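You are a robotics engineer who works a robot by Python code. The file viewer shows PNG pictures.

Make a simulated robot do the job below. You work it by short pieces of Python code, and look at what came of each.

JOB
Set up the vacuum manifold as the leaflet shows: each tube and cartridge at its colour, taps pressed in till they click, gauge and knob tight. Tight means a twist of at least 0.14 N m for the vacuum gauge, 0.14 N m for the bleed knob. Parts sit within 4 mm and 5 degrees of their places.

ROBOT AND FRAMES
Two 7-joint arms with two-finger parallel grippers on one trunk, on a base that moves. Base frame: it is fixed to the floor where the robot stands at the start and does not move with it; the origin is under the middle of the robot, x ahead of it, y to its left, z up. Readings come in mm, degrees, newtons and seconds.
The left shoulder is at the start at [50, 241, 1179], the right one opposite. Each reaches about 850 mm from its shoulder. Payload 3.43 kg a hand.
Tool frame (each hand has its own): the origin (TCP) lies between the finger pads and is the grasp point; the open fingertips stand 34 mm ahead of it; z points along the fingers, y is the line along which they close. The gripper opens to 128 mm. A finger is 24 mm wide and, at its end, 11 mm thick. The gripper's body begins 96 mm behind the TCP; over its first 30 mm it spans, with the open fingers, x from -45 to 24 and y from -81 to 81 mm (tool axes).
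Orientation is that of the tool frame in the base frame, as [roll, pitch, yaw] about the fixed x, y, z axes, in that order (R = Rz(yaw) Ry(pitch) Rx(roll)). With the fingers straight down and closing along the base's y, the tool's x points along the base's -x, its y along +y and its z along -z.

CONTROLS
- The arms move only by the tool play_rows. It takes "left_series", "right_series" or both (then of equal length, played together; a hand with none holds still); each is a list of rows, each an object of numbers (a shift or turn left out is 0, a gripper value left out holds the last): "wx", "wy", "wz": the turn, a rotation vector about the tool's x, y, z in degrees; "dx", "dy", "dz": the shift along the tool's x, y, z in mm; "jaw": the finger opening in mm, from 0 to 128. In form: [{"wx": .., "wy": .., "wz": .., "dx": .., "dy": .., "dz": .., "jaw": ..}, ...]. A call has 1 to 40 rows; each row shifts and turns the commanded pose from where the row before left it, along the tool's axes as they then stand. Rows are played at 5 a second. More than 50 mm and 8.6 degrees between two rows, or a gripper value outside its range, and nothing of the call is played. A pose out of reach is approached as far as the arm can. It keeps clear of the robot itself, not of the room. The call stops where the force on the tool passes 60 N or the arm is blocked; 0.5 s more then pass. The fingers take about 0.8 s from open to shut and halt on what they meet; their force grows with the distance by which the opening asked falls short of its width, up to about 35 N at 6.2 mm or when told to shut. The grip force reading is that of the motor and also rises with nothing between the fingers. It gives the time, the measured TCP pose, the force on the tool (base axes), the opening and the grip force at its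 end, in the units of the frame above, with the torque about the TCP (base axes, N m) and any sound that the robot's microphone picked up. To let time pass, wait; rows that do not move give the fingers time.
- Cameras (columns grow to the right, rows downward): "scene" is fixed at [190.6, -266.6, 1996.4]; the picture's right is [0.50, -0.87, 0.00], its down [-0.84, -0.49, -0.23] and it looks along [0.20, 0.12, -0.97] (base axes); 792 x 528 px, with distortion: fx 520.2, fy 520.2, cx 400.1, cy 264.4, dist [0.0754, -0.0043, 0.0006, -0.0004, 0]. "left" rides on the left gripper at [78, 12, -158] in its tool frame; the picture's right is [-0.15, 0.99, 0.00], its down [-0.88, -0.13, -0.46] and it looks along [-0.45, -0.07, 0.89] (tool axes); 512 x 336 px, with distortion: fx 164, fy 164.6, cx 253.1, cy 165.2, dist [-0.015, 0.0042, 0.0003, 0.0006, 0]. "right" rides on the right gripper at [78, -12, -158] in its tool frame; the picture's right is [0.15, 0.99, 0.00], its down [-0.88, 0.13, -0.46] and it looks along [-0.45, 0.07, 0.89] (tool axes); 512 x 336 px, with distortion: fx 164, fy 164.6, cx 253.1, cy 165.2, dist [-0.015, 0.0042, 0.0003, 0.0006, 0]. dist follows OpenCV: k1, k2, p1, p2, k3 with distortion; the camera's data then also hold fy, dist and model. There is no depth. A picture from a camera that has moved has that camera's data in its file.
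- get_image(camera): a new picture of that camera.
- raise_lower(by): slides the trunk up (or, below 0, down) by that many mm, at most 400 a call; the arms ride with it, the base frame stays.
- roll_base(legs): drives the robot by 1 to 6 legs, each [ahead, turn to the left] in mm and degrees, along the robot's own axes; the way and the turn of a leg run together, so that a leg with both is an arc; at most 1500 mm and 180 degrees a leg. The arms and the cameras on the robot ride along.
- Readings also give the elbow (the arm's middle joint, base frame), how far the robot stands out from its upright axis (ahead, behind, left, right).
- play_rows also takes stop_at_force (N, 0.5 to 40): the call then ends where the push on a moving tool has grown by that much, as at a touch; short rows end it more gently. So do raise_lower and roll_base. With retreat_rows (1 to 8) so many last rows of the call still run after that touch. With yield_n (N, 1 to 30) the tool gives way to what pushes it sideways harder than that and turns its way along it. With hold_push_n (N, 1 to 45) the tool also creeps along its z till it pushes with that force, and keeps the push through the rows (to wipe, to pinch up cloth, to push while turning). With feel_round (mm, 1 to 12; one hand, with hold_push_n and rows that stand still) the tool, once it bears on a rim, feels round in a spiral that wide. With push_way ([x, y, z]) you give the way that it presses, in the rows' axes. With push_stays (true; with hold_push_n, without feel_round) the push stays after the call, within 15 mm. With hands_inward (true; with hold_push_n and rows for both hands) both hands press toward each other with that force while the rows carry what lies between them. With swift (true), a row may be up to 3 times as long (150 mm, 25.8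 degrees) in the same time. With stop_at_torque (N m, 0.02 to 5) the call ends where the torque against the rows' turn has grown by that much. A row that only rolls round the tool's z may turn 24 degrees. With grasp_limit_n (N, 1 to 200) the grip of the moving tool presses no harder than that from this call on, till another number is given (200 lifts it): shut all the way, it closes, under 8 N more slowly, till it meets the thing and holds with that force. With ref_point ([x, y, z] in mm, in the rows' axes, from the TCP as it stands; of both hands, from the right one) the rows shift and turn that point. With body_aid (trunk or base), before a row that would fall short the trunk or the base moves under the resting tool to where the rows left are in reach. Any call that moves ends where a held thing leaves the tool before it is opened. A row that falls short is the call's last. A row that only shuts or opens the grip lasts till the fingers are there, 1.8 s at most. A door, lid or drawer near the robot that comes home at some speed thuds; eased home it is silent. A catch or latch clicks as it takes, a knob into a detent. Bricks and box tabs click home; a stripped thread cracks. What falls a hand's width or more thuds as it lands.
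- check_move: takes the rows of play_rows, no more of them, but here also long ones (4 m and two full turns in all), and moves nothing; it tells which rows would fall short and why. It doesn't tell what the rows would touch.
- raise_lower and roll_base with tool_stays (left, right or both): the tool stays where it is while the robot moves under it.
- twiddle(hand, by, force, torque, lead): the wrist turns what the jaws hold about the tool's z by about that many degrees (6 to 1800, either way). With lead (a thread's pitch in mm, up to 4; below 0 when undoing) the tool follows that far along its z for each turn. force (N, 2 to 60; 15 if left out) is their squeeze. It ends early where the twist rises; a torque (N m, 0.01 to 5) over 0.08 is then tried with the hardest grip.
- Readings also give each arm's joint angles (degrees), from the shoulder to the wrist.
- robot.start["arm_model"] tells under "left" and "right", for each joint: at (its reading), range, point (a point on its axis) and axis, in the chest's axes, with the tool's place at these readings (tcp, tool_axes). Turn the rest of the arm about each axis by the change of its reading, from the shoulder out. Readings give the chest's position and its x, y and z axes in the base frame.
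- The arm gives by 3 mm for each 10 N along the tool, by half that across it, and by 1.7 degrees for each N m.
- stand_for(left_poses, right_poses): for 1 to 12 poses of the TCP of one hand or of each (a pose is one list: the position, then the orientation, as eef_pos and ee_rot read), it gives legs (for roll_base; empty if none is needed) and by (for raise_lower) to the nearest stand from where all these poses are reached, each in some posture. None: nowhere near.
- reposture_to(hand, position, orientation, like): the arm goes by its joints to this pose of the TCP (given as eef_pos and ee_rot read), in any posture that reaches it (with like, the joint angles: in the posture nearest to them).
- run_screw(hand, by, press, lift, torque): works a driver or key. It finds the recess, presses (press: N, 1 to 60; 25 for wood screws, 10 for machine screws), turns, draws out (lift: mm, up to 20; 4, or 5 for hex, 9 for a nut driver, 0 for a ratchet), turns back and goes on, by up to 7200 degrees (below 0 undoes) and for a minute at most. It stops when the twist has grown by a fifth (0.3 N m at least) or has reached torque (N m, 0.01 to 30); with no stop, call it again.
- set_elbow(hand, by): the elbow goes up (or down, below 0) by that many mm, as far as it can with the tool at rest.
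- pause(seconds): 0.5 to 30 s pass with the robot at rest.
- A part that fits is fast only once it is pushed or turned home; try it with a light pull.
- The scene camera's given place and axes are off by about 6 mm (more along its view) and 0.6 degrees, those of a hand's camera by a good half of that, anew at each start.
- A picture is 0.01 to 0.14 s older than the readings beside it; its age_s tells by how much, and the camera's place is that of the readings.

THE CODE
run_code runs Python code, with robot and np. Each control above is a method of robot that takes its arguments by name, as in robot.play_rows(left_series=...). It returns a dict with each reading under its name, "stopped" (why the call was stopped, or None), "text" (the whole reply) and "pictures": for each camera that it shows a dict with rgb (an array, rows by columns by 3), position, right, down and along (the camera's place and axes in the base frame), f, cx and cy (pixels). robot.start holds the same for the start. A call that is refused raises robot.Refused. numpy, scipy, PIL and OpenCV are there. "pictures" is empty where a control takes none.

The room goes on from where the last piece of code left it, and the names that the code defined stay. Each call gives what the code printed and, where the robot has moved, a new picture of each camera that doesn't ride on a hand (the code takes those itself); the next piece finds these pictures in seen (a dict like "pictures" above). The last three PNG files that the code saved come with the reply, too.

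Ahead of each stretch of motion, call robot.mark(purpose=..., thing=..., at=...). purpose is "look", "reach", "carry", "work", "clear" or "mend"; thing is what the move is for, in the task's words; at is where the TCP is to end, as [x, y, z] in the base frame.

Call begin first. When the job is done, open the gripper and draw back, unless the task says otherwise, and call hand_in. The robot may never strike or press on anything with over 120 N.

Request:
begin()

```text
The code runs in /workdir/runs/start0.
time: 0.0
left_eef_pos: [370.0, -44.8, 1166.6]
left_ee_rot: [-179.9, 0.0, -180.0]
left_force: [-0.1, -0.3, 0.8]
left_moment: [-0.01, 0.0, -0.01]
left_width: 128.0
left_gripper_force: 0.2
left_joint angles: [116.3, 3.7, -79.1, 82.9, -64.7, 104.5, -94.9]
left_elbow: [326.6, 242.0, 1324.1]
right_eef_pos: [296.5, -326.1, 1101.4]
right_ee_rot: [-179.9, 0.0, 179.9]
right_force: [-0.5, -0.2, 0.5]
right_moment: [-0.01, 0.02, 0.01]
right_width: 128.1
right_gripper_force: 0.0
right_joint angles: [-5.7, 110.5, 31.6, 127.6, -58.3, 96.2, -133.8]
right_elbow: [76.5, -527.1, 1297.3]
trunk travel left (down, up): [-350.0, 51.0]
robot x, y, heading: [-0.5, 1.0, -0.1]
stands out: [415.0, 280.0, 300.0, 600.0]
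chest position: [0.0, 1.4, 1178.6]
chest axes: [[1.0, 0.0, 0.0], [0.0, 1.0, 0.0], [0.0, 0.0, 1.0]]
at 0 s; pictures: scene
```

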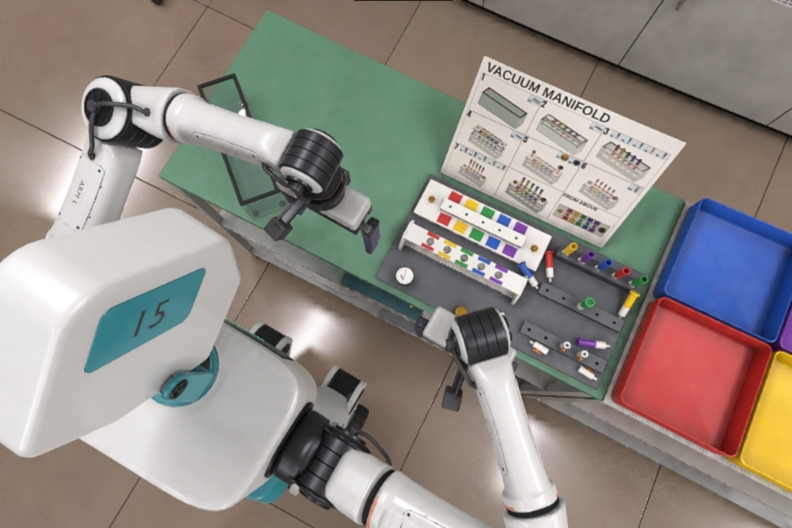

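```python
from PIL import Image
import cv2, pprint
print(robot.start.keys())
pprint.pprint(robot.start['arm_model'])
def save(rgb,name,scale=1,crop=None):
    im=Image.fromarray(np.asarray(rgb).astype(np.uint8))
    if crop: im=im.crop(crop)
    if scale!=1: im=im.resize((int(im.width*scale),int(im.height*scale)),Image.LANCZOS)
    im.save(name)
P={}
for c in ['scene','left','right']:
    r=robot.get_image(camera=c)
    print(r.keys()); p=r['pictures'][c]; P[c]=p
    print({k:v for k,v in p.items() if k!='rgb'})
save(P['scene']['rgb'],'s.png',4,(430,40,700,270))
save(P['left']['rgb'],'l.png',2.5)
save(P['right']['rgb'],'r.png',2.5)
```

```text
dict_keys(['stopped', 'text', 'time', 'left_eef_pos', 'left_ee_rot', 'left_force', 'left_moment', 'left_width', 'left_gripper_force', 'left_joint angles', 'left_elbow', 'right_eef_pos', 'right_ee_rot', 'right_force', 'right_moment', 'right_width', 'right_gripper_force', 'right_joint angles', 'right_elbow', 'trunk travel left (down, up)', 'robot x, y, heading', 'stands out', 'chest position', 'chest axes', 'pictures', 'arm_model'])
{'left': {'at': [116.27, 3.7, -79.13, 82.89, -64.67, 104.46, -94.94],
          'axis': [[0.0, -1.0, 0.0],
                   [-0.4426, 0.0, 0.8967],
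                   [-0.8949, -0.0645, -0.4417],
                   [0.4456, -0.1882, -0.8752],
                   [-0.0842, 0.9645, -0.2503],
                   [0.9962, 0.0869, -0.0004],
                   [0.0004, 0.0005, 1.0]],
          'point': [[50.0, 176.8, 0.0],
                    [50.0, 241.2, 0.0],
                    [133.2, 247.1, 41.1],
                    [326.9, 241.5, 140.9],
                    [352.8, 152.6, 173.2],
                    [370.0, -44.1, 224.2],
                    [369.9, -44.1, 169.2]],
          'range': [[-66.0, 170.0],
                    [-23.0, 147.0],
                    [-147.0, 147.0],
                    [2.0, 144.0],
                    [-164.0, 164.0],
                    [-115.0, 115.0],
                    [-172.0, 172.0]],
          'slides': [False, False, False, False, False, False, False],
          'tcp': [369.9, -44.2, -11.8],
          'tool_axes': [[-1.0, -0.0008, 0.0004],
                        [-0.0008, 1.0, -0.0005],
                        [-0.0004, -0.0005, -1.0]]},
 'right': {'at': [-5.72, 110.47, 31.62, 127.59, -58.33, 96.16, -133.78],
           'axis': [[0.0, -1.0, 0.0],
                    [-0.995, 0.0, 0.0997],
                    [0.0348, -0.9369, 0.3479],
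                    [-0.4422, 0.2977, 0.8461],
                    [0.689, 0.7167, 0.1079],
                    [-0.7209, 0.693, -0.0002],
                    [0.0005, 0.0002, -1.0]],
           'point': [[50.0, -176.7, 0.0],
                     [50.0, -241.1, 0.0],
                     [53.2, -328.3, 32.4],
                     [78.7, -527.9, 115.9],
                     [156.4, -471.7, 136.7],
                     [296.9, -325.5, 158.7],
                     [296.9, -325.5, 103.7]],
           'range': [[-66.0, 170.0],
                     [-23.0, 147.0],
                     [-147.0, 147.0],
                     [2.0, 144.0],
                     [-164.0, 164.0],
                     [-115.0, 115.0],
                     [-172.0, 172.0]],
           'slides': [False, False, False, False, False, False, False],
           'tcp': [297.0, -325.5, -77.3],
           'tool_axes': [[-1.0, 0.0016, -0.0005],
                         [0.0016, 1.0, 0.0002],
                         [0.0005, 0.0002, -1.0]]}}
dict_keys(['stopped', 'text', 'taken', 'pictures'])
{'position': array([ 190.6, -266.6, 1996.4]), 'right': array([ 0.5011, -0.8654,  0.    ]), 'down': array([-0.8419, -0.4875, -0.2312]), 'along': array([ 0.2001,  0.1158, -0.9729]), 'f': 520.2, 'cx': 400.1, 'cy': 264.4, 'fy': 520.2, 'dist': array([ 0.0754, -0.0043,  0.0006, -0.0004,  0.    ]), 'model': 'radial', 'age_s': 0.094}
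dict_keys(['stopped', 'text', 'taken', 'pictures'])
{'position': array([ 292.9,  -31.1, 1325.5]), 'right': array([ 0.1443,  0.9895, -0.001 ]), 'down': array([ 0.8814, -0.1281,  0.4546]), 'along': array([ 0.4498, -0.0665, -0.8907]), 'f': 164.0, 'cx': 253.1, 'cy': 165.2, 'fy': 164.6, 'dist': array([-0.015 ,  0.0042,  0.0003,  0.0006,  0.    ]), 'model': 'radial', 'age_s': 0.034}
dict_keys(['stopped', 'text', 'taken', 'pictures'])
{'position': array([ 218.5, -336.1, 1259.7]), 'right': array([-1.444e-01,  9.896e-01,  7.000e-04]), 'down': array([0.8808, 0.1282, 0.4558]), 'along': array([ 0.451 ,  0.0663, -0.8901]), 'f': 164.0, 'cx': 253.1, 'cy': 165.2, 'fy': 164.6, 'dist': array([-0.015 ,  0.0042,  0.0003,  0.0006,  0.    ]), 'model': 'radial', 'age_s': 0.046}
at 0 s; pictures: s.png, l.png, r.png
```

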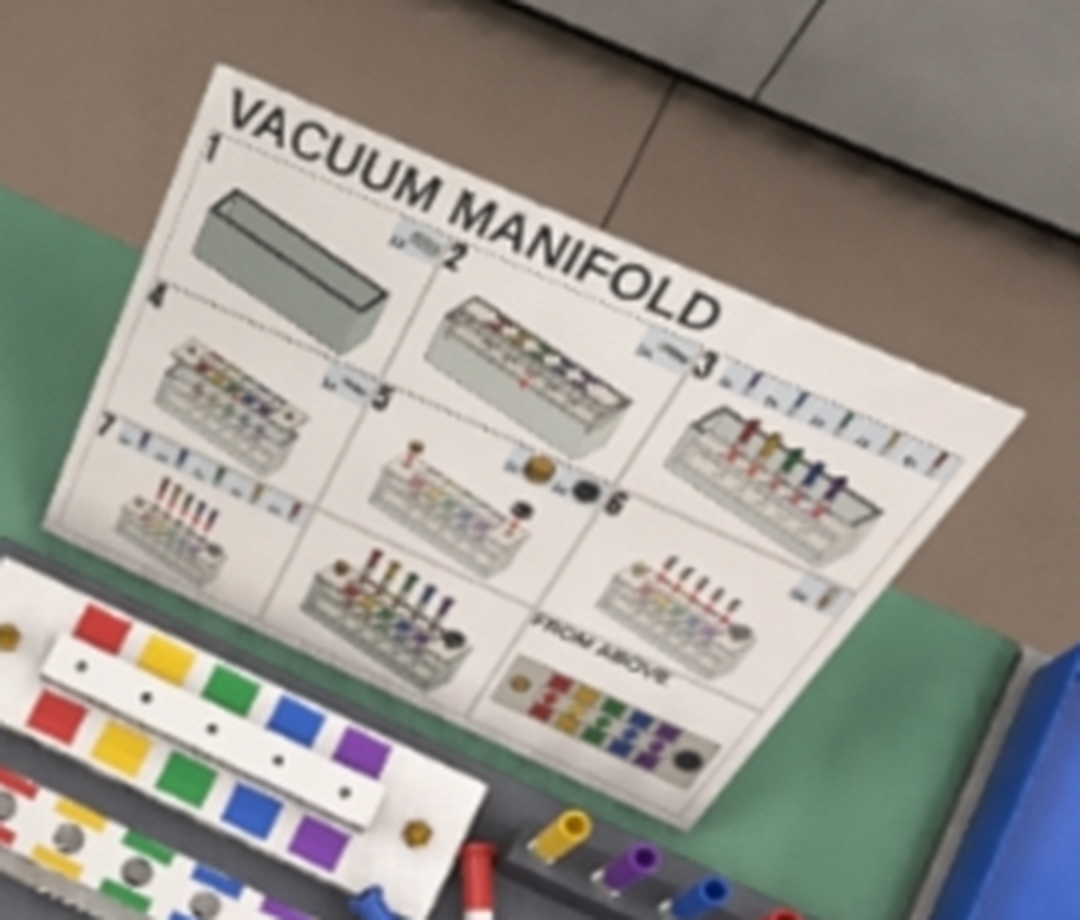

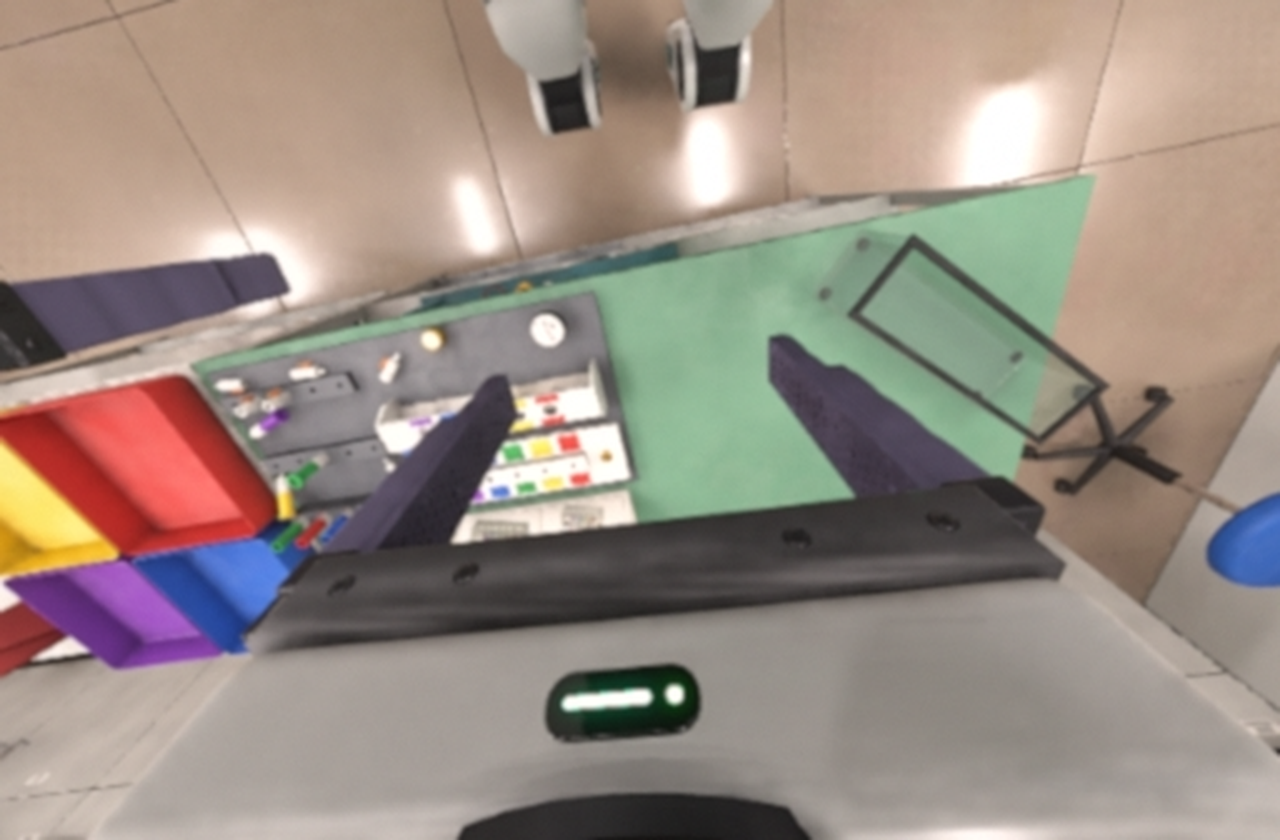

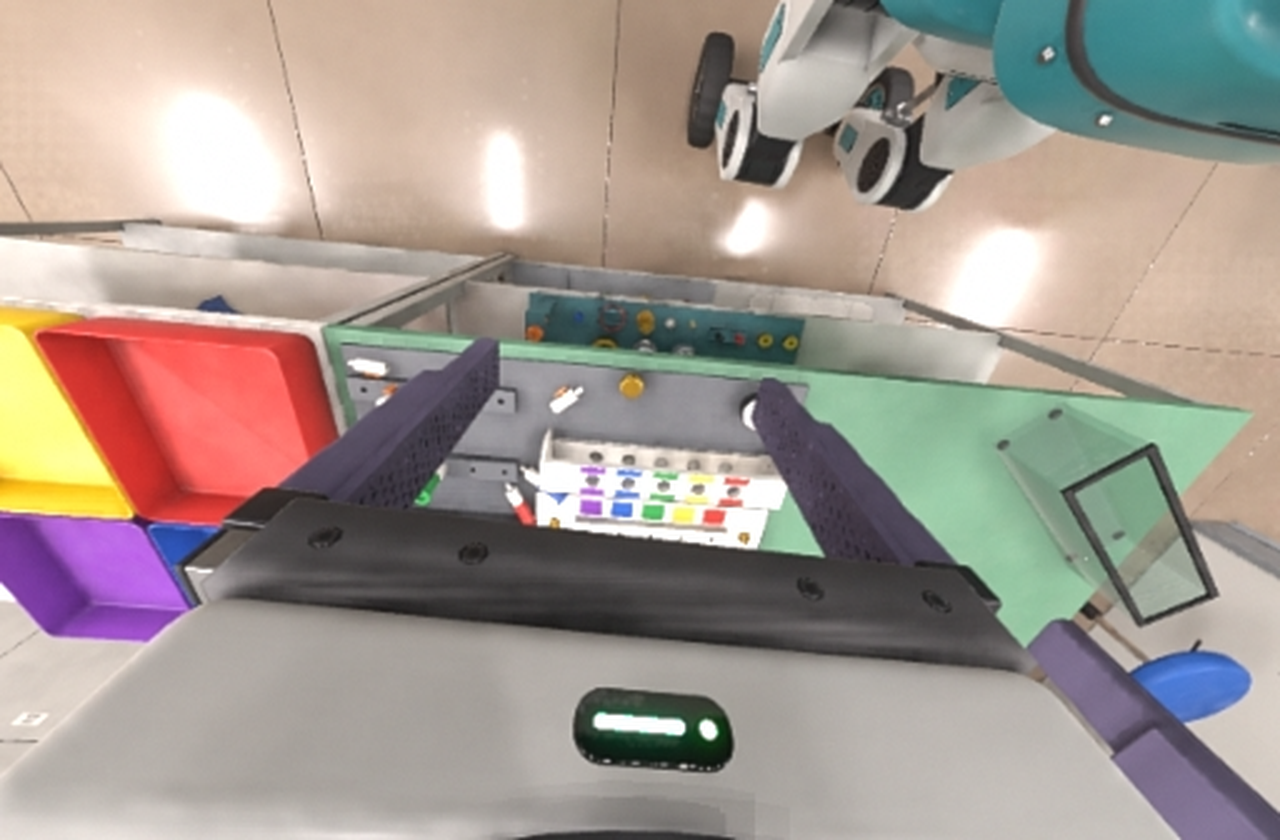

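```python
def grab(c,n=1):
    ps=[robot.get_image(camera=c)['pictures'][c] for _ in range(n)]
    p=dict(ps[-1]); p['rgb']=np.mean([q['rgb'].astype(float) for q in ps],0).round().astype(np.uint8)
    return p
a=grab('scene');b=grab('scene')
print(np.abs(a['rgb'].astype(int)-b['rgb']).mean())
S0=grab('scene',8); L0=grab('left',8); R0=grab('right',8)
save(S0['rgb'],'s.png',7,(370,160,560,330))
save(S0['rgb'],'s2.png',8,(500,230,660,400))
save(S0['rgb'],'s3.png',6,(170,55,330,245))
```

```text
0.8046651808488929
at 0 s; pictures: s.png, s2.png, s3.png
```

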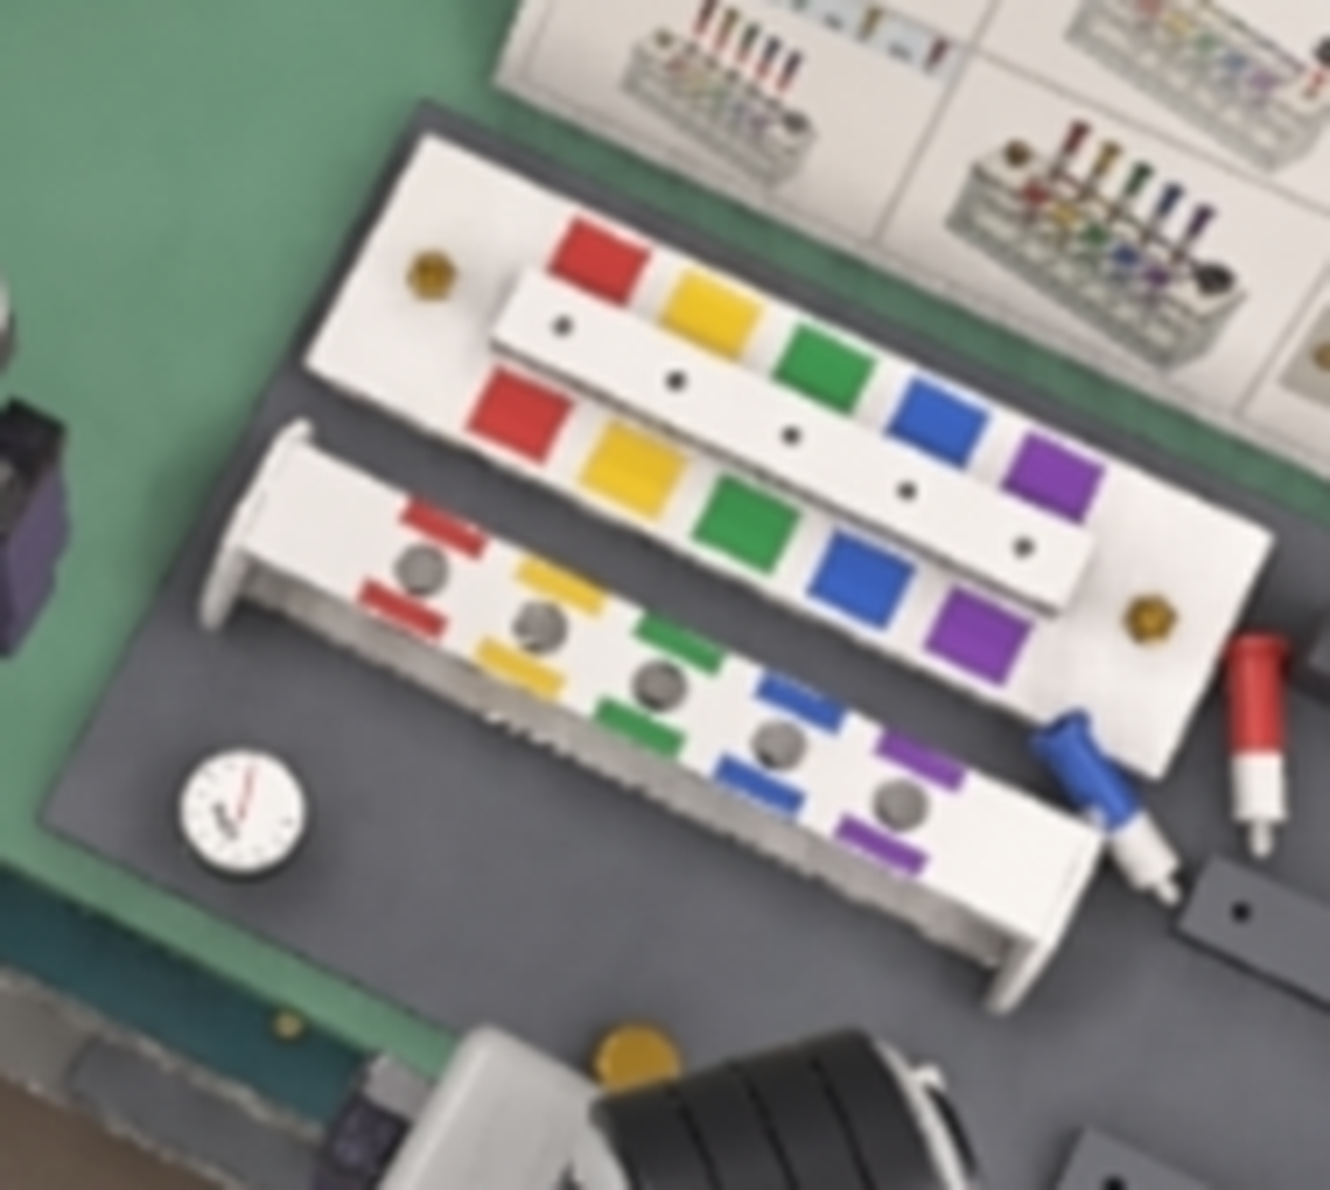

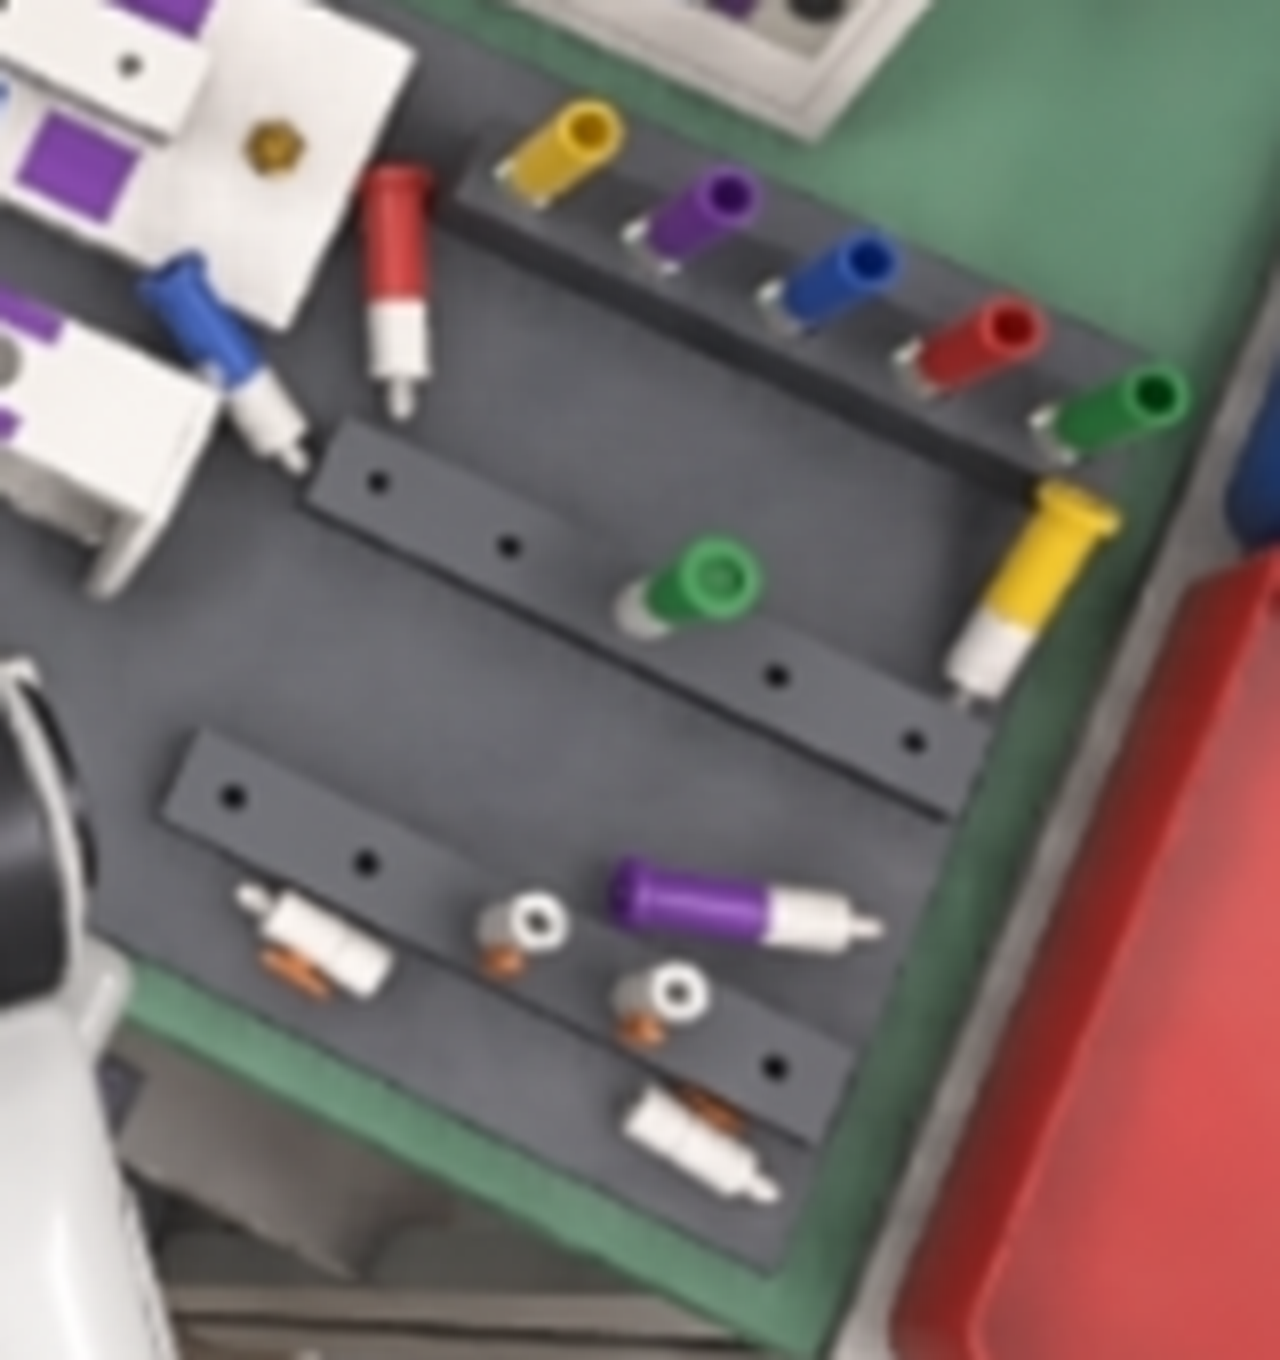

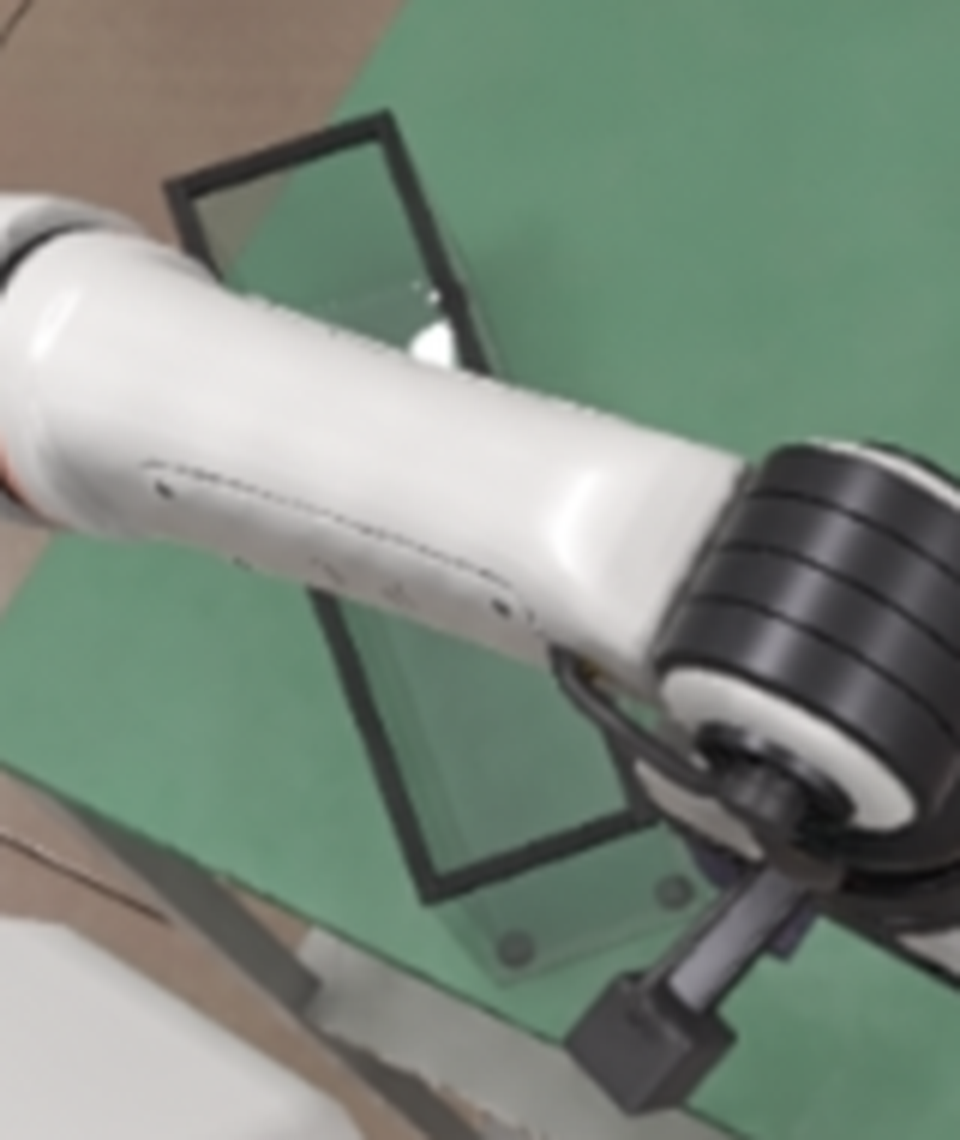

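```python
from scipy.spatial.transform import Rotation as Rot
from scipy.optimize import least_squares
def Kof(p): return np.array([[p['f'],0,p['cx']],[0,p.get('fy',p['f']),p['cy']],[0,0,1.]])
def Rc(p):
    M=np.array([p['right'],p['down'],p['along']],float).T
    u,s,vt=np.linalg.svd(M); return u@vt
def ray(p,uv):
    n=cv2.undistortPoints(np.array([[uv]],float),Kof(p),np.array(p['dist'],float))[0,0]
    d=Rc(p)@np.array([n[0],n[1],1.]); return np.array(p['position'],float),d/np.linalg.norm(d)
def proj(p,X):
    X=np.atleast_2d(np.array(X,float)); Y=(X-p['position'])@Rc(p)
    uv,_=cv2.projectPoints(Y,np.zeros(3),np.zeros(3),Kof(p),np.array(p['dist'],float)); return uv[:,0,:]
def onz(p,uv,z):
    o,d=ray(p,uv); return o+d*(z-o[2])/d[2]
def tri(obs):
    A=np.zeros((3,3));b=np.zeros(3)
    for p,uv in obs:
        o,d=ray(p,uv); M=np.eye(3)-np.outer(d,d); A+=M;b+=M@o
    X=np.linalg.solve(A,b)
    return X,[np.round(proj(p,X)[0]-uv,1) for p,uv in obs]
np.set_printoptions(precision=1,suppress=True,linewidth=160)
src=np.float32([[484,56.3],[686.3,142.8],[602,247.5],[441,171.5]])
dst=np.float32([[0,0],[1500,0],[1500,1100],[0,1100]])
H=cv2.getPerspectiveTransform(src,dst)
save(cv2.warpPerspective(S0['rgb'],H,(1500,1100),flags=cv2.INTER_LANCZOS4),'leaf.png')
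save(L0['rgb'],'l.png',7,(70,100,270,230))
save(R0['rgb'],'r.png',7,(125,110,335,230))
print('table corner', tri([(S0,(159.5,176)),(L0,(1094/2.5,176/2.5)),(R0,(1251/2.5,411/2.5))]))
print('table corner2', tri([(S0,(603.5,399)),(L0,(191/2.5,361/2.5)),(R0,(325/2.5,326/2.5))]))
print('knob', tri([(S0,(370+637/7,160+1063/7)),(L0,(431/2.5,339/2.5)),(R0,(631/2.5,385/2.5))]))
print('tank', tri([(S0,(170+427/6,55+905/6)),(L0,(914/2.5,236/2.5)),(R0,(1155/2.5,445/2.5))]))
print('tank', tri([(S0,(170+163/6,55+183/6)),(L0,(1109/2.5,385/2.5)),(R0,(1220/2.5,595/2.5))]))
print('tank', tri([(S0,(170+390/6,55+108/6)),(L0,(1039/2.5,442/2.5)),(R0,(1141/2.5,626/2.5))]))
```

```text
table corner (array([338.3, 498.1, 786.2]), [array([ 0.4, -0.4]), array([ 0.3, -0.4]), array([-0.1, -0.1])])
table corner2 (array([ 394.9, -666.2,  795.4]), [array([0.2, 2. ]), array([-0.3,  0.6]), array([1.5, 0.7])])
knob (array([ 406. , -306.6,  820.3]), [array([1.9, 1. ]), array([ 0.3, -0.3]), array([1.3, 0.4])])
tank (array([357.6, 233.1, 899.8]), [array([ 1. , -0.6]), array([ 0.5, -0.4]), array([ 0.4, -0.5])])
tank (array([551.5, 482.5, 897.9]), [array([ 1. , -0.3]), array([ 0.8, -0.1]), array([ 0.1, -0.5])])
tank (array([622.3, 426.9, 897.1]), [array([0.8, 0. ]), array([0.7, 0.5]), array([ 0.2, -0.7])])
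at 0 s; pictures: leaf.png, l.png, r.png
```

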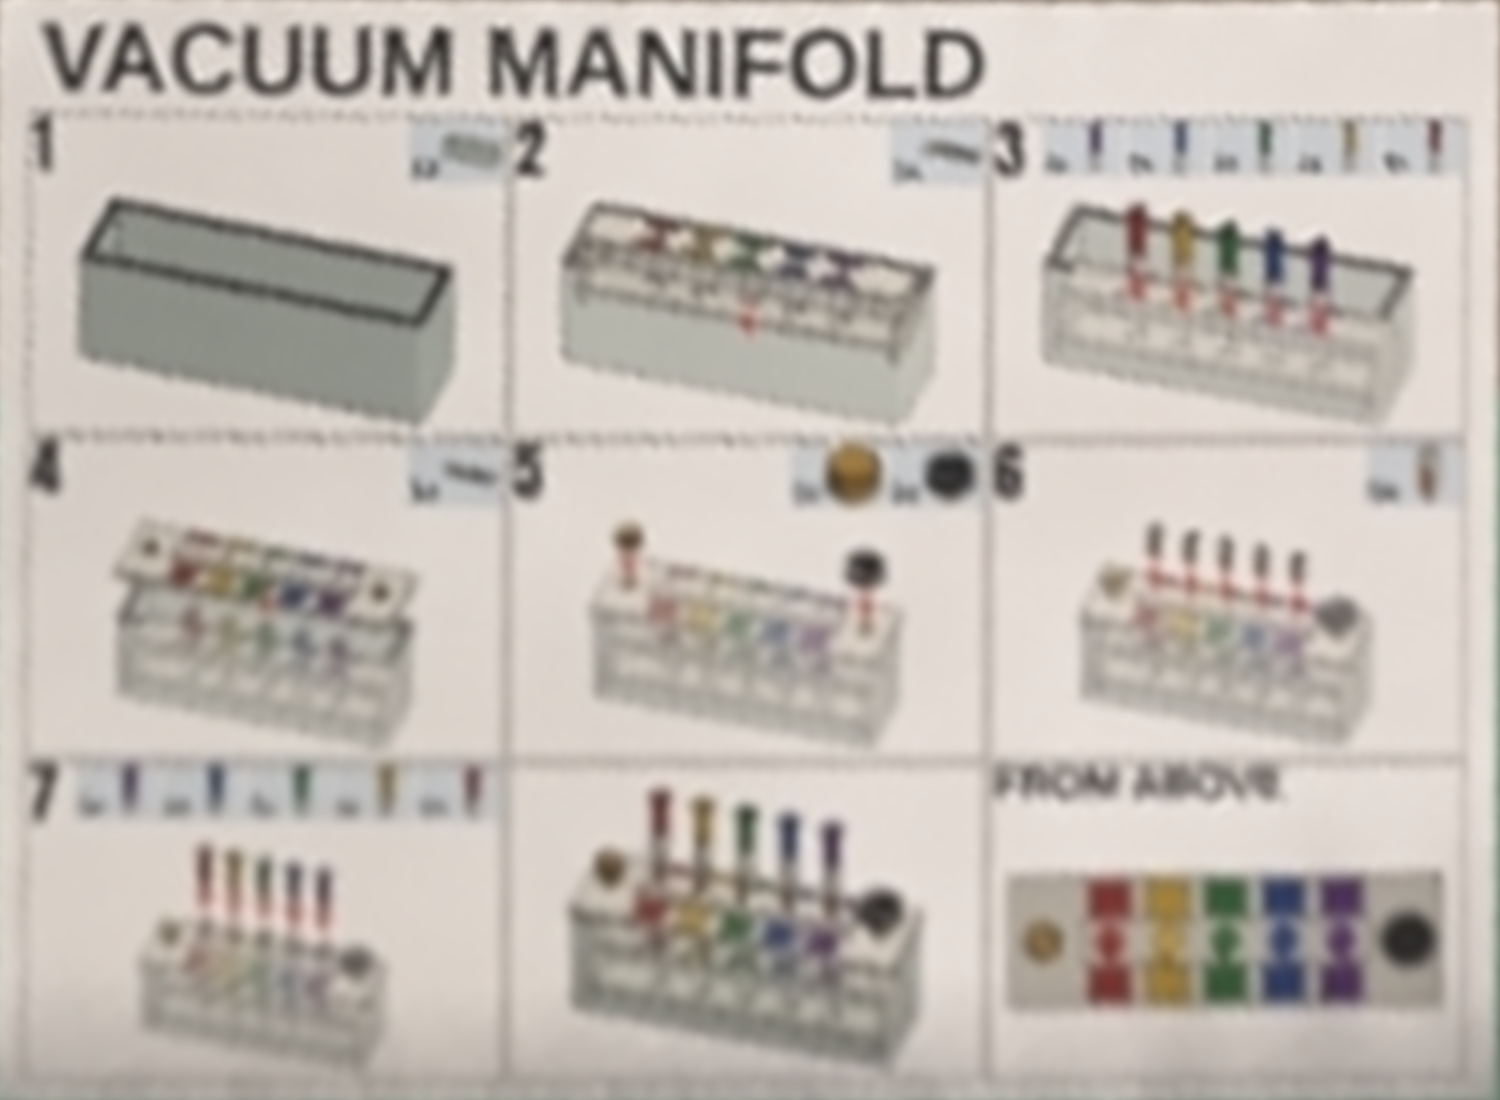

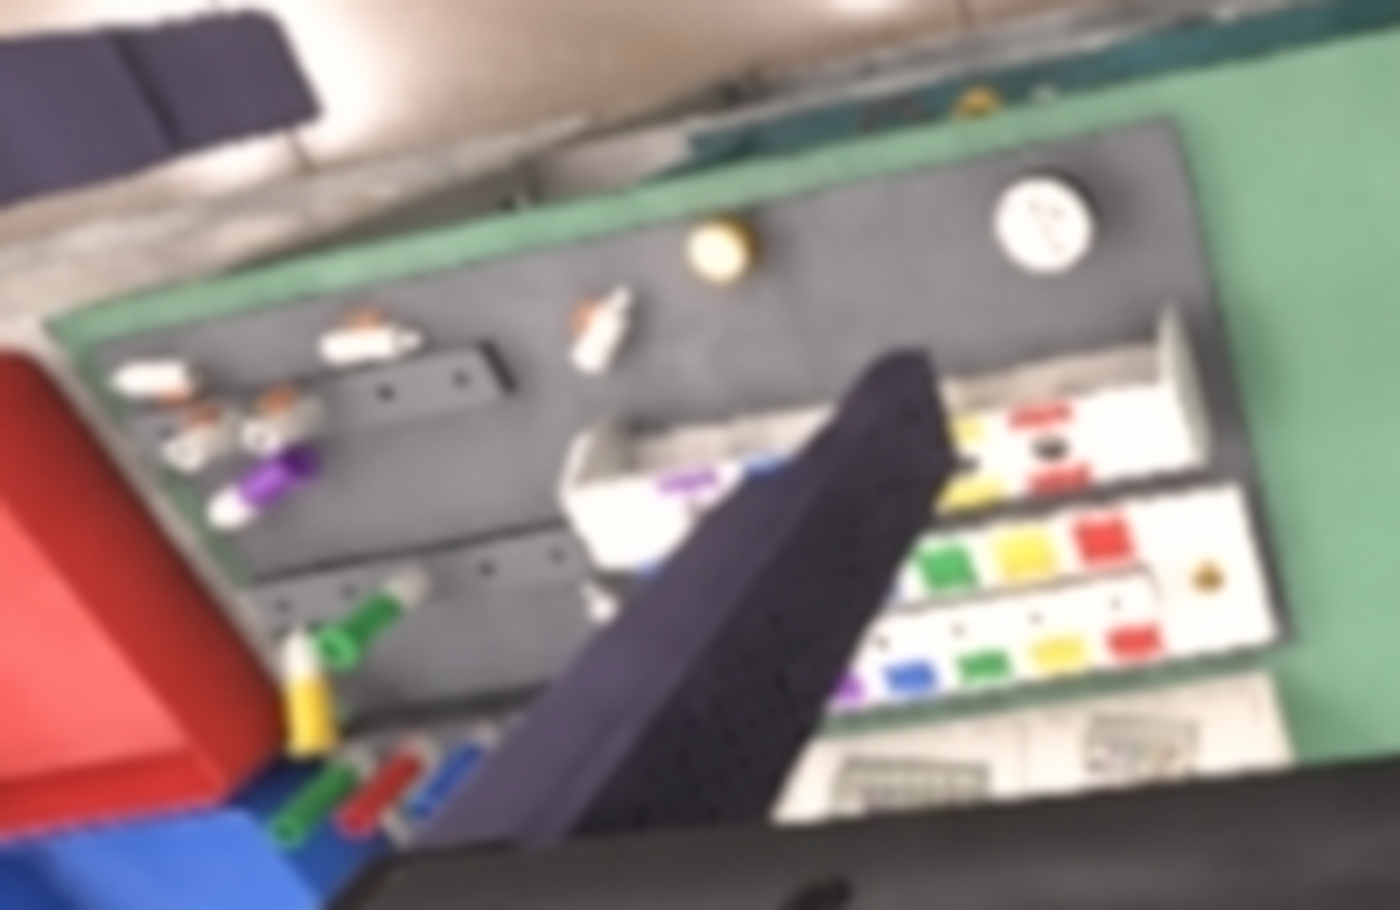

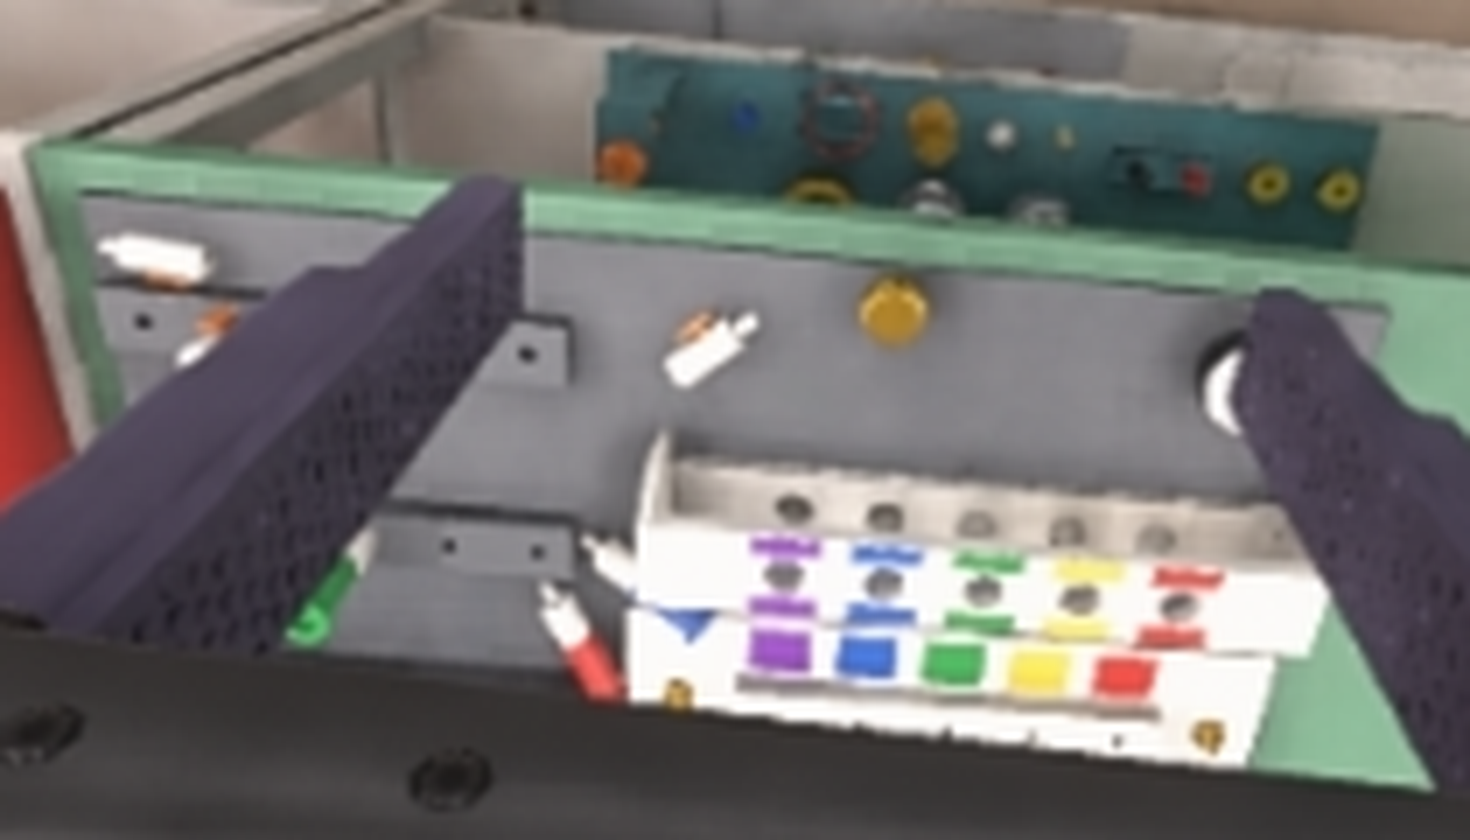

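```python
def s1(u,v): return (370+u/7-.5,160+v/7-.5)
def s2(u,v): return (500+u/8-.5,230+v/8-.5)
def l1(u,v): return (70+u/7-.5,100+v/7-.5)
def r1(u,v): return (125+u/7-.5,110+v/7-.5)
T={
'rack red':[(S0,s1(421,569)),(L0,l1(1050,447)),(R0,r1(1180,605))],
'rack purple':[(S0,s1(900,804)),(R0,r1(784,575))],
'rack green':[(S0,s1(659,686)),(R0,r1(983,591))],
'lid port red':[(S0,s1(431,274)),(L0,l1(1208,577)),(R0,r1(1208,735))],
'lid port purple':[(S0,s1(1150,619)),(R0,r1(678,692))],
'lid hole red':[(S0,s1(562,325)),(L0,l1(1116,603)),(R0,r1(1117,740))],
'lid red patch':[(S0,s1(520,415)),(L0,l1(1103,540)),(R0,r1(1124,676))],
'gauge':[(S0,s1(243,811)),(L0,l1(1044,223))],
'knob':[(S0,s1(637,1063)),(L0,l1(718,250)),(R0,r1(894,315))],
'mat corner':[(S0,s1(40,822)),(L0,l1(1175,115)),(R0,r1(1390,305))],
'mat corner2':[(S0,s2(770,1275)),(L0,l1(85,345)),(R0,r1(80,192))],
'tapstand h0':[(S0,s2(233,797)),(L0,l1(461,379)),(R0,r1(527,354))],
'tapstand h4':[(S0,s2(774,1067)),(R0,r1(143,321))],
'cartstand h0':[(S0,s2(378,482)),(L0,l1(557,554)),(R0,r1(537,552))],
'cartstand h1':[(S0,s2(509,546)),(L0,l1(486,568)),(R0,r1(448,545))],
'cart green top':[(S0,s2(718,578)),(L0,l1(335,648)),(R0,r1(308,625))],
'tube green top':[(S0,s2(1155,395)),(L0,l1(286,830))],
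'tube red top':[(S0,s2(1013,327)),(L0,l1(356,822))],
'tap2 top':[(S0,s2(538,921)),(L0,l1(262,432))],
'tap3 top':[(S0,s2(678,991)),(L0,l1(183,453))],
'blue tip':[(S0,s2(300,468)),(R0,r1(586,540))],
'red tip':[(S0,s2(402,417)),(R0,r1(545,585))],
'wheelR':[(L0,(565/2.5,130/2.5)),(R0,(760/2.5,186/2.5)),(S0,(352,372))],
}
for k,o in T.items(): print(k,*tri(o))
for k,uv in dict(tb=(268,10),tb2=(686,200),lf1=(441,171.5),lf2=(602,247.5),bin=(660,298),bin2=(612,398)).items(): print(k,onz(S0,uv,790))
# top-down views
def ortho(p,z,x0,x1,y0,y1,s):
    xs=np.arange(x1,x0,-1/s); ys=np.arange(y1,y0,-1/s)
    Y,X=np.meshgrid(ys,xs); uv=proj(p,np.c_[X.ravel(),Y.ravel(),np.full(X.size,z)]).reshape(*X.shape,2).astype(np.float32)
    return cv2.remap(p['rgb'],uv[...,0],uv[...,1],cv2.INTER_CUBIC)
def grid(im,x0,x1,y0,y1,s,step=50):
    im=im.copy()
    for x in np.arange(np.ceil(x0/step)*step,x1,step):
        v=int((x1-x)*s); cv2.line(im,(0,v),(12,v),(255,0,0),1); cv2.putText(im,str(int(x)),(14,v+4),0,.4,(255,0,0),1)
        for y in np.arange(np.ceil(y0/step)*step,y1,step):
            cv2.drawMarker(im,(int((y1-y)*s),v),(255,0,0),0,5,1)
    for y in np.arange(np.ceil(y0/step)*step,y1,step):
        u=int((y1-y)*s); cv2.putText(im,str(int(y)),(u-12,12),0,.4,(255,0,0),1)
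    return im
b=(150,850,-750,550,1.2)
save(grid(ortho(S0,795,*b),*b),'o.png')
```

```text
rack red [ 505.7 -167.7  861.1] [array([2.4, 1.1]), array([ 0.7, -0.1]), array([1.3, 0.1])]
rack purple [ 514.6 -337.2  860.2] [array([2.3, 1. ]), array([ 1.8, -0. ])]
rack green [ 513.2 -251.6  854.9] [array([2.2, 0.3]), array([ 1.6, -0.4])]
lid port red [ 610.1 -116.2  821.6] [array([2.5, 0.9]), array([0.6, 0.2]), array([ 1.3, -0.3])]
lid port purple [ 622.2 -382.3  821.6] [array([2.3, 1.3]), array([1.7, 0.2])]
lid hole red [ 612.7 -164.6  830.6] [array([2.5, 1.1]), array([0.6, 0.1]), array([ 1.3, -0. ])]
lid red patch [ 581.6 -166.4  818.8] [array([2.3, 1. ]), array([0.6, 0.1]), array([ 1.3, -0.1])]
gauge [ 408.4 -151.   850.3] [array([-0.1,  0.3]), array([0.1, 0.2])]
knob [ 405.4 -306.   823.2] [array([2.2, 1.4]), array([0.3, 0.2]), array([1.8, 0.1])]
mat corner [381.7 -92.3 795. ] [array([1.5, 1. ]), array([ 0.8, -0. ]), array([0.7, 0.1])]
mat corner2 [ 405.7 -638.9  812.1] [array([1.3, 1.2]), array([-1. , -0.2]), array([2.2, 0.8])]
tapstand h0 [ 447.6 -456.3  820. ] [array([2. , 1.3]), array([-0.4, -0. ]), array([2.1, 0.4])]
tapstand h4 [ 449.1 -608.9  836.9] [array([0.6, 2. ]), array([1.2, 1.2])]
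cartstand h0 [ 547.9 -451.6  821.1] [array([2. , 1.5]), array([-0.2,  0.2]), array([2. , 0.2])]
cartstand h1 [ 549.3 -491.3  822.7] [array([2.1, 1.5]), array([-0.4,  0.1]), array([2.1, 0.3])]
cart green top [ 550.7 -529.2  883.9] [array([1.4, 1.1]), array([-0.5,  0.3]), array([ 1.8, -0. ])]
tube green top [ 649.2 -601.5  893.1] [array([-0.1,  0.7]), array([0.3, 0.4])]
tube red top [ 647.9 -561.6  893.8] [array([-0.1,  0.5]), array([0.2, 0.2])]
tap2 top [ 450.4 -531.2  853.9] [array([-0.3,  0.6]), array([0.2, 0.4])]
tap3 top [ 452.7 -570.1  857.3] [array([-0.1,  0.2]), array([0.1, 0.1])]
blue tip [ 541.1 -430.9  818.2] [array([1.9, 1.5]), array([1.6, 0.4])]
red tip [ 568.1 -449.   820.5] [array([1.9, 1.6]), array([1.6, 0.4])]
wheelR [ 162.7 -128.8  485.2] [array([ 0.3, -0.4]), array([0.3, 0.1]), array([1.1, 0.3])]
tb [860.7 523.3 790. ]
tb2 [ 920.7 -637.6  790. ]
lf1 [694.8 -92.1 790. ]
lf2 [ 715.  -517.5  790. ]
bin [ 670.4 -681.8  790. ]
bin2 [ 410.9 -680.8  790. ]
at 0 s; pictures: o.png
```

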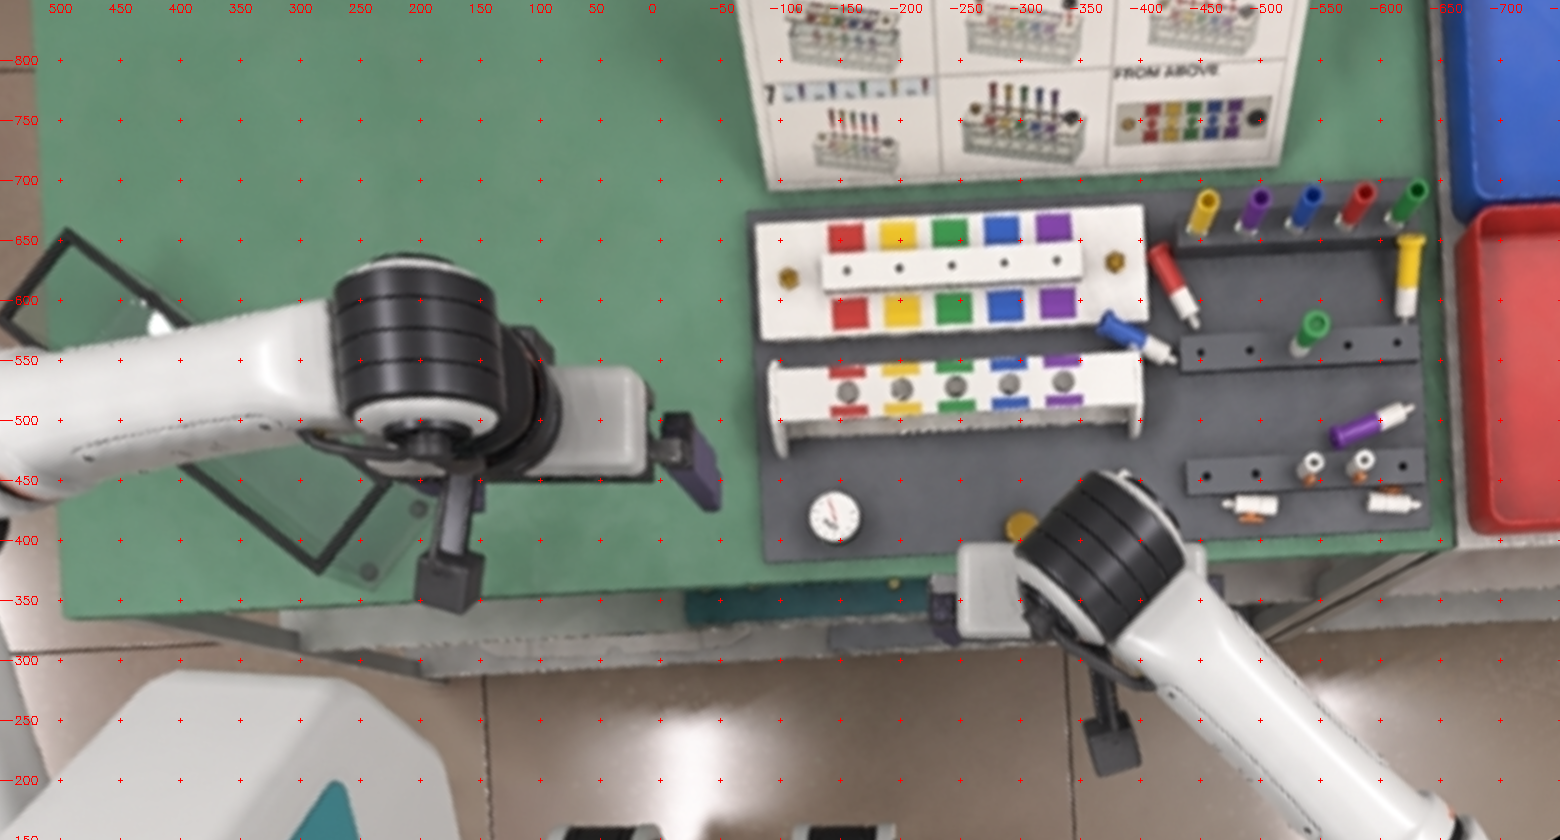

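```python
AM=robot.start['arm_model']
def fk(h,q,full=False):
    m=AM[h]; R=np.eye(3); t=np.zeros(3); pts=[]; axs=[]
    for i in range(7):
        a=np.array(m['axis'][i]); a/=np.linalg.norm(a); p=np.array(m['point'][i])
        pts.append(R@p+t); axs.append(R@a)
        Ri=Rot.from_rotvec(a*np.radians(q[i]-m['at'][i])).as_matrix()
        t=t+R@(p-Ri@p); R=R@Ri
    P=R@np.array(m['tcp'])+t; RR=R@np.array(m['tool_axes']).T
    return (P,RR,np.array(pts),np.array(axs)) if full else (P,RR)
for h in ['left','right']:
    P_,R_,pts,axs=fk(h,np.zeros(7),True); print(h,P_,'\n',R_,'\n',pts,'\n',axs)
for nm,uv in dict(wheeltop=(718/2.5,33/2.5),wheelbot=(705/2.5,147/2.5),wheelL=(895/2.5,70/2.5)).items():
    print(nm,onz(R0,uv,100))
print('waist',onz(R0,(1200/2.5,160/2.5),900),onz(R0,(1200/2.5,160/2.5),1000))
print('knee L',tri([(L0,(715/2.5,106/2.5)),(R0,(900/2.5,208/2.5)),(S0,(277,330))]))
print('chest front',onz(S0,(312,385),1200),onz(S0,(312,385),1100),onz(S0,(240,265),1500))
print('leaflet top', onz(S0,(484,56.3),1000),onz(S0,(686.3,142.8),1000),onz(S0,(484,56.3),1050),onz(S0,(686.3,142.8),1050))
print(robot.stand_for(right_poses=[[650,-601,910,180,0,90],[615,-624,845,180,0,0],[630,-10,1000,180,0,90],[410,-10,1000,180,0,90]]))
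save(L0['rgb'],'l.png',6,(0,80,230,240))
save(L0['rgb'],'l2.png',6,(290,70,470,220))
save(R0['rgb'],'r.png',5,(230,0,512,260))
```

```text
left [  50.3  241.1 -846. ] 
 [[-1. -0.  0.]
 [-0.  1.  0.]
 [-0.  0. -1.]] 
 [[  50.   176.8    0. ]
 [  50.   241.2    0. ]
 [  50.   241.1  -93. ]
 [  70.   241.1 -310. ]
 [  50.   241.1 -406. ]
 [  50.1  241.1 -610. ]
 [  50.2  241.1 -665. ]] 
 [[ 0. -1.  0.]
 [ 1.  0.  0.]
 [ 0.  0.  1.]
 [ 0. -1. -0.]
 [-0. -0.  1.]
 [ 0. -1. -0.]
 [-0. -0.  1.]]
right [  49.9 -241.  -846. ] 
 [[-1. -0. -0.]
 [-0.  1.  0.]
 [ 0.  0. -1.]] 
 [[  50.  -176.7    0. ]
 [  50.  -241.1    0. ]
 [  50.  -241.1  -93.1]
 [  69.9 -241.  -310. ]
 [  49.9 -241.  -406.1]
 [  49.8 -241.  -610. ]
 [  49.9 -241.  -665. ]] 
 [[ 0. -1.  0.]
 [-1.  0.  0.]
 [-0.  0. -1.]
 [-0. -1. -0.]
 [-0.  0. -1.]
 [ 0. -1. -0.]
 [-0.  0. -1.]]
wheeltop [-135.5 -200.3  100. ]
wheelbot [  74.2 -181.5  100. ]
wheelL [-132.1  208.   100. ]
waist [126.9  83.8 900. ] [ 152.3  -32.9 1000. ]
knee L (array([157.8, 132.3, 452.3]), [array([ 0.1, -1.4]), array([-0.6,  0.3]), array([ 0.4, -1.1])])
chest front [ 130.  -150.8 1200. ] [ 122.4 -136.3 1100. ] [ 214.1  -72.9 1500. ]
leaflet top [ 882.9  -73.8 1000. ] [ 907. -524. 1000.] [ 848.2  -83.5 1050. ] [ 871.  -511.1 1050. ]
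{'stopped': None, 'text': 'legs: [[0.0, -71.6], [237.2, 0.0], [0.0, 131.6]]\nby: 0.0', 'legs': [[0.0, -71.6], [237.2, 0.0], [0.0, 131.6]], 'by': 0.0, 'pictures': {}}
at 0 s; pictures: scene, l.png, l2.png, r.png
```

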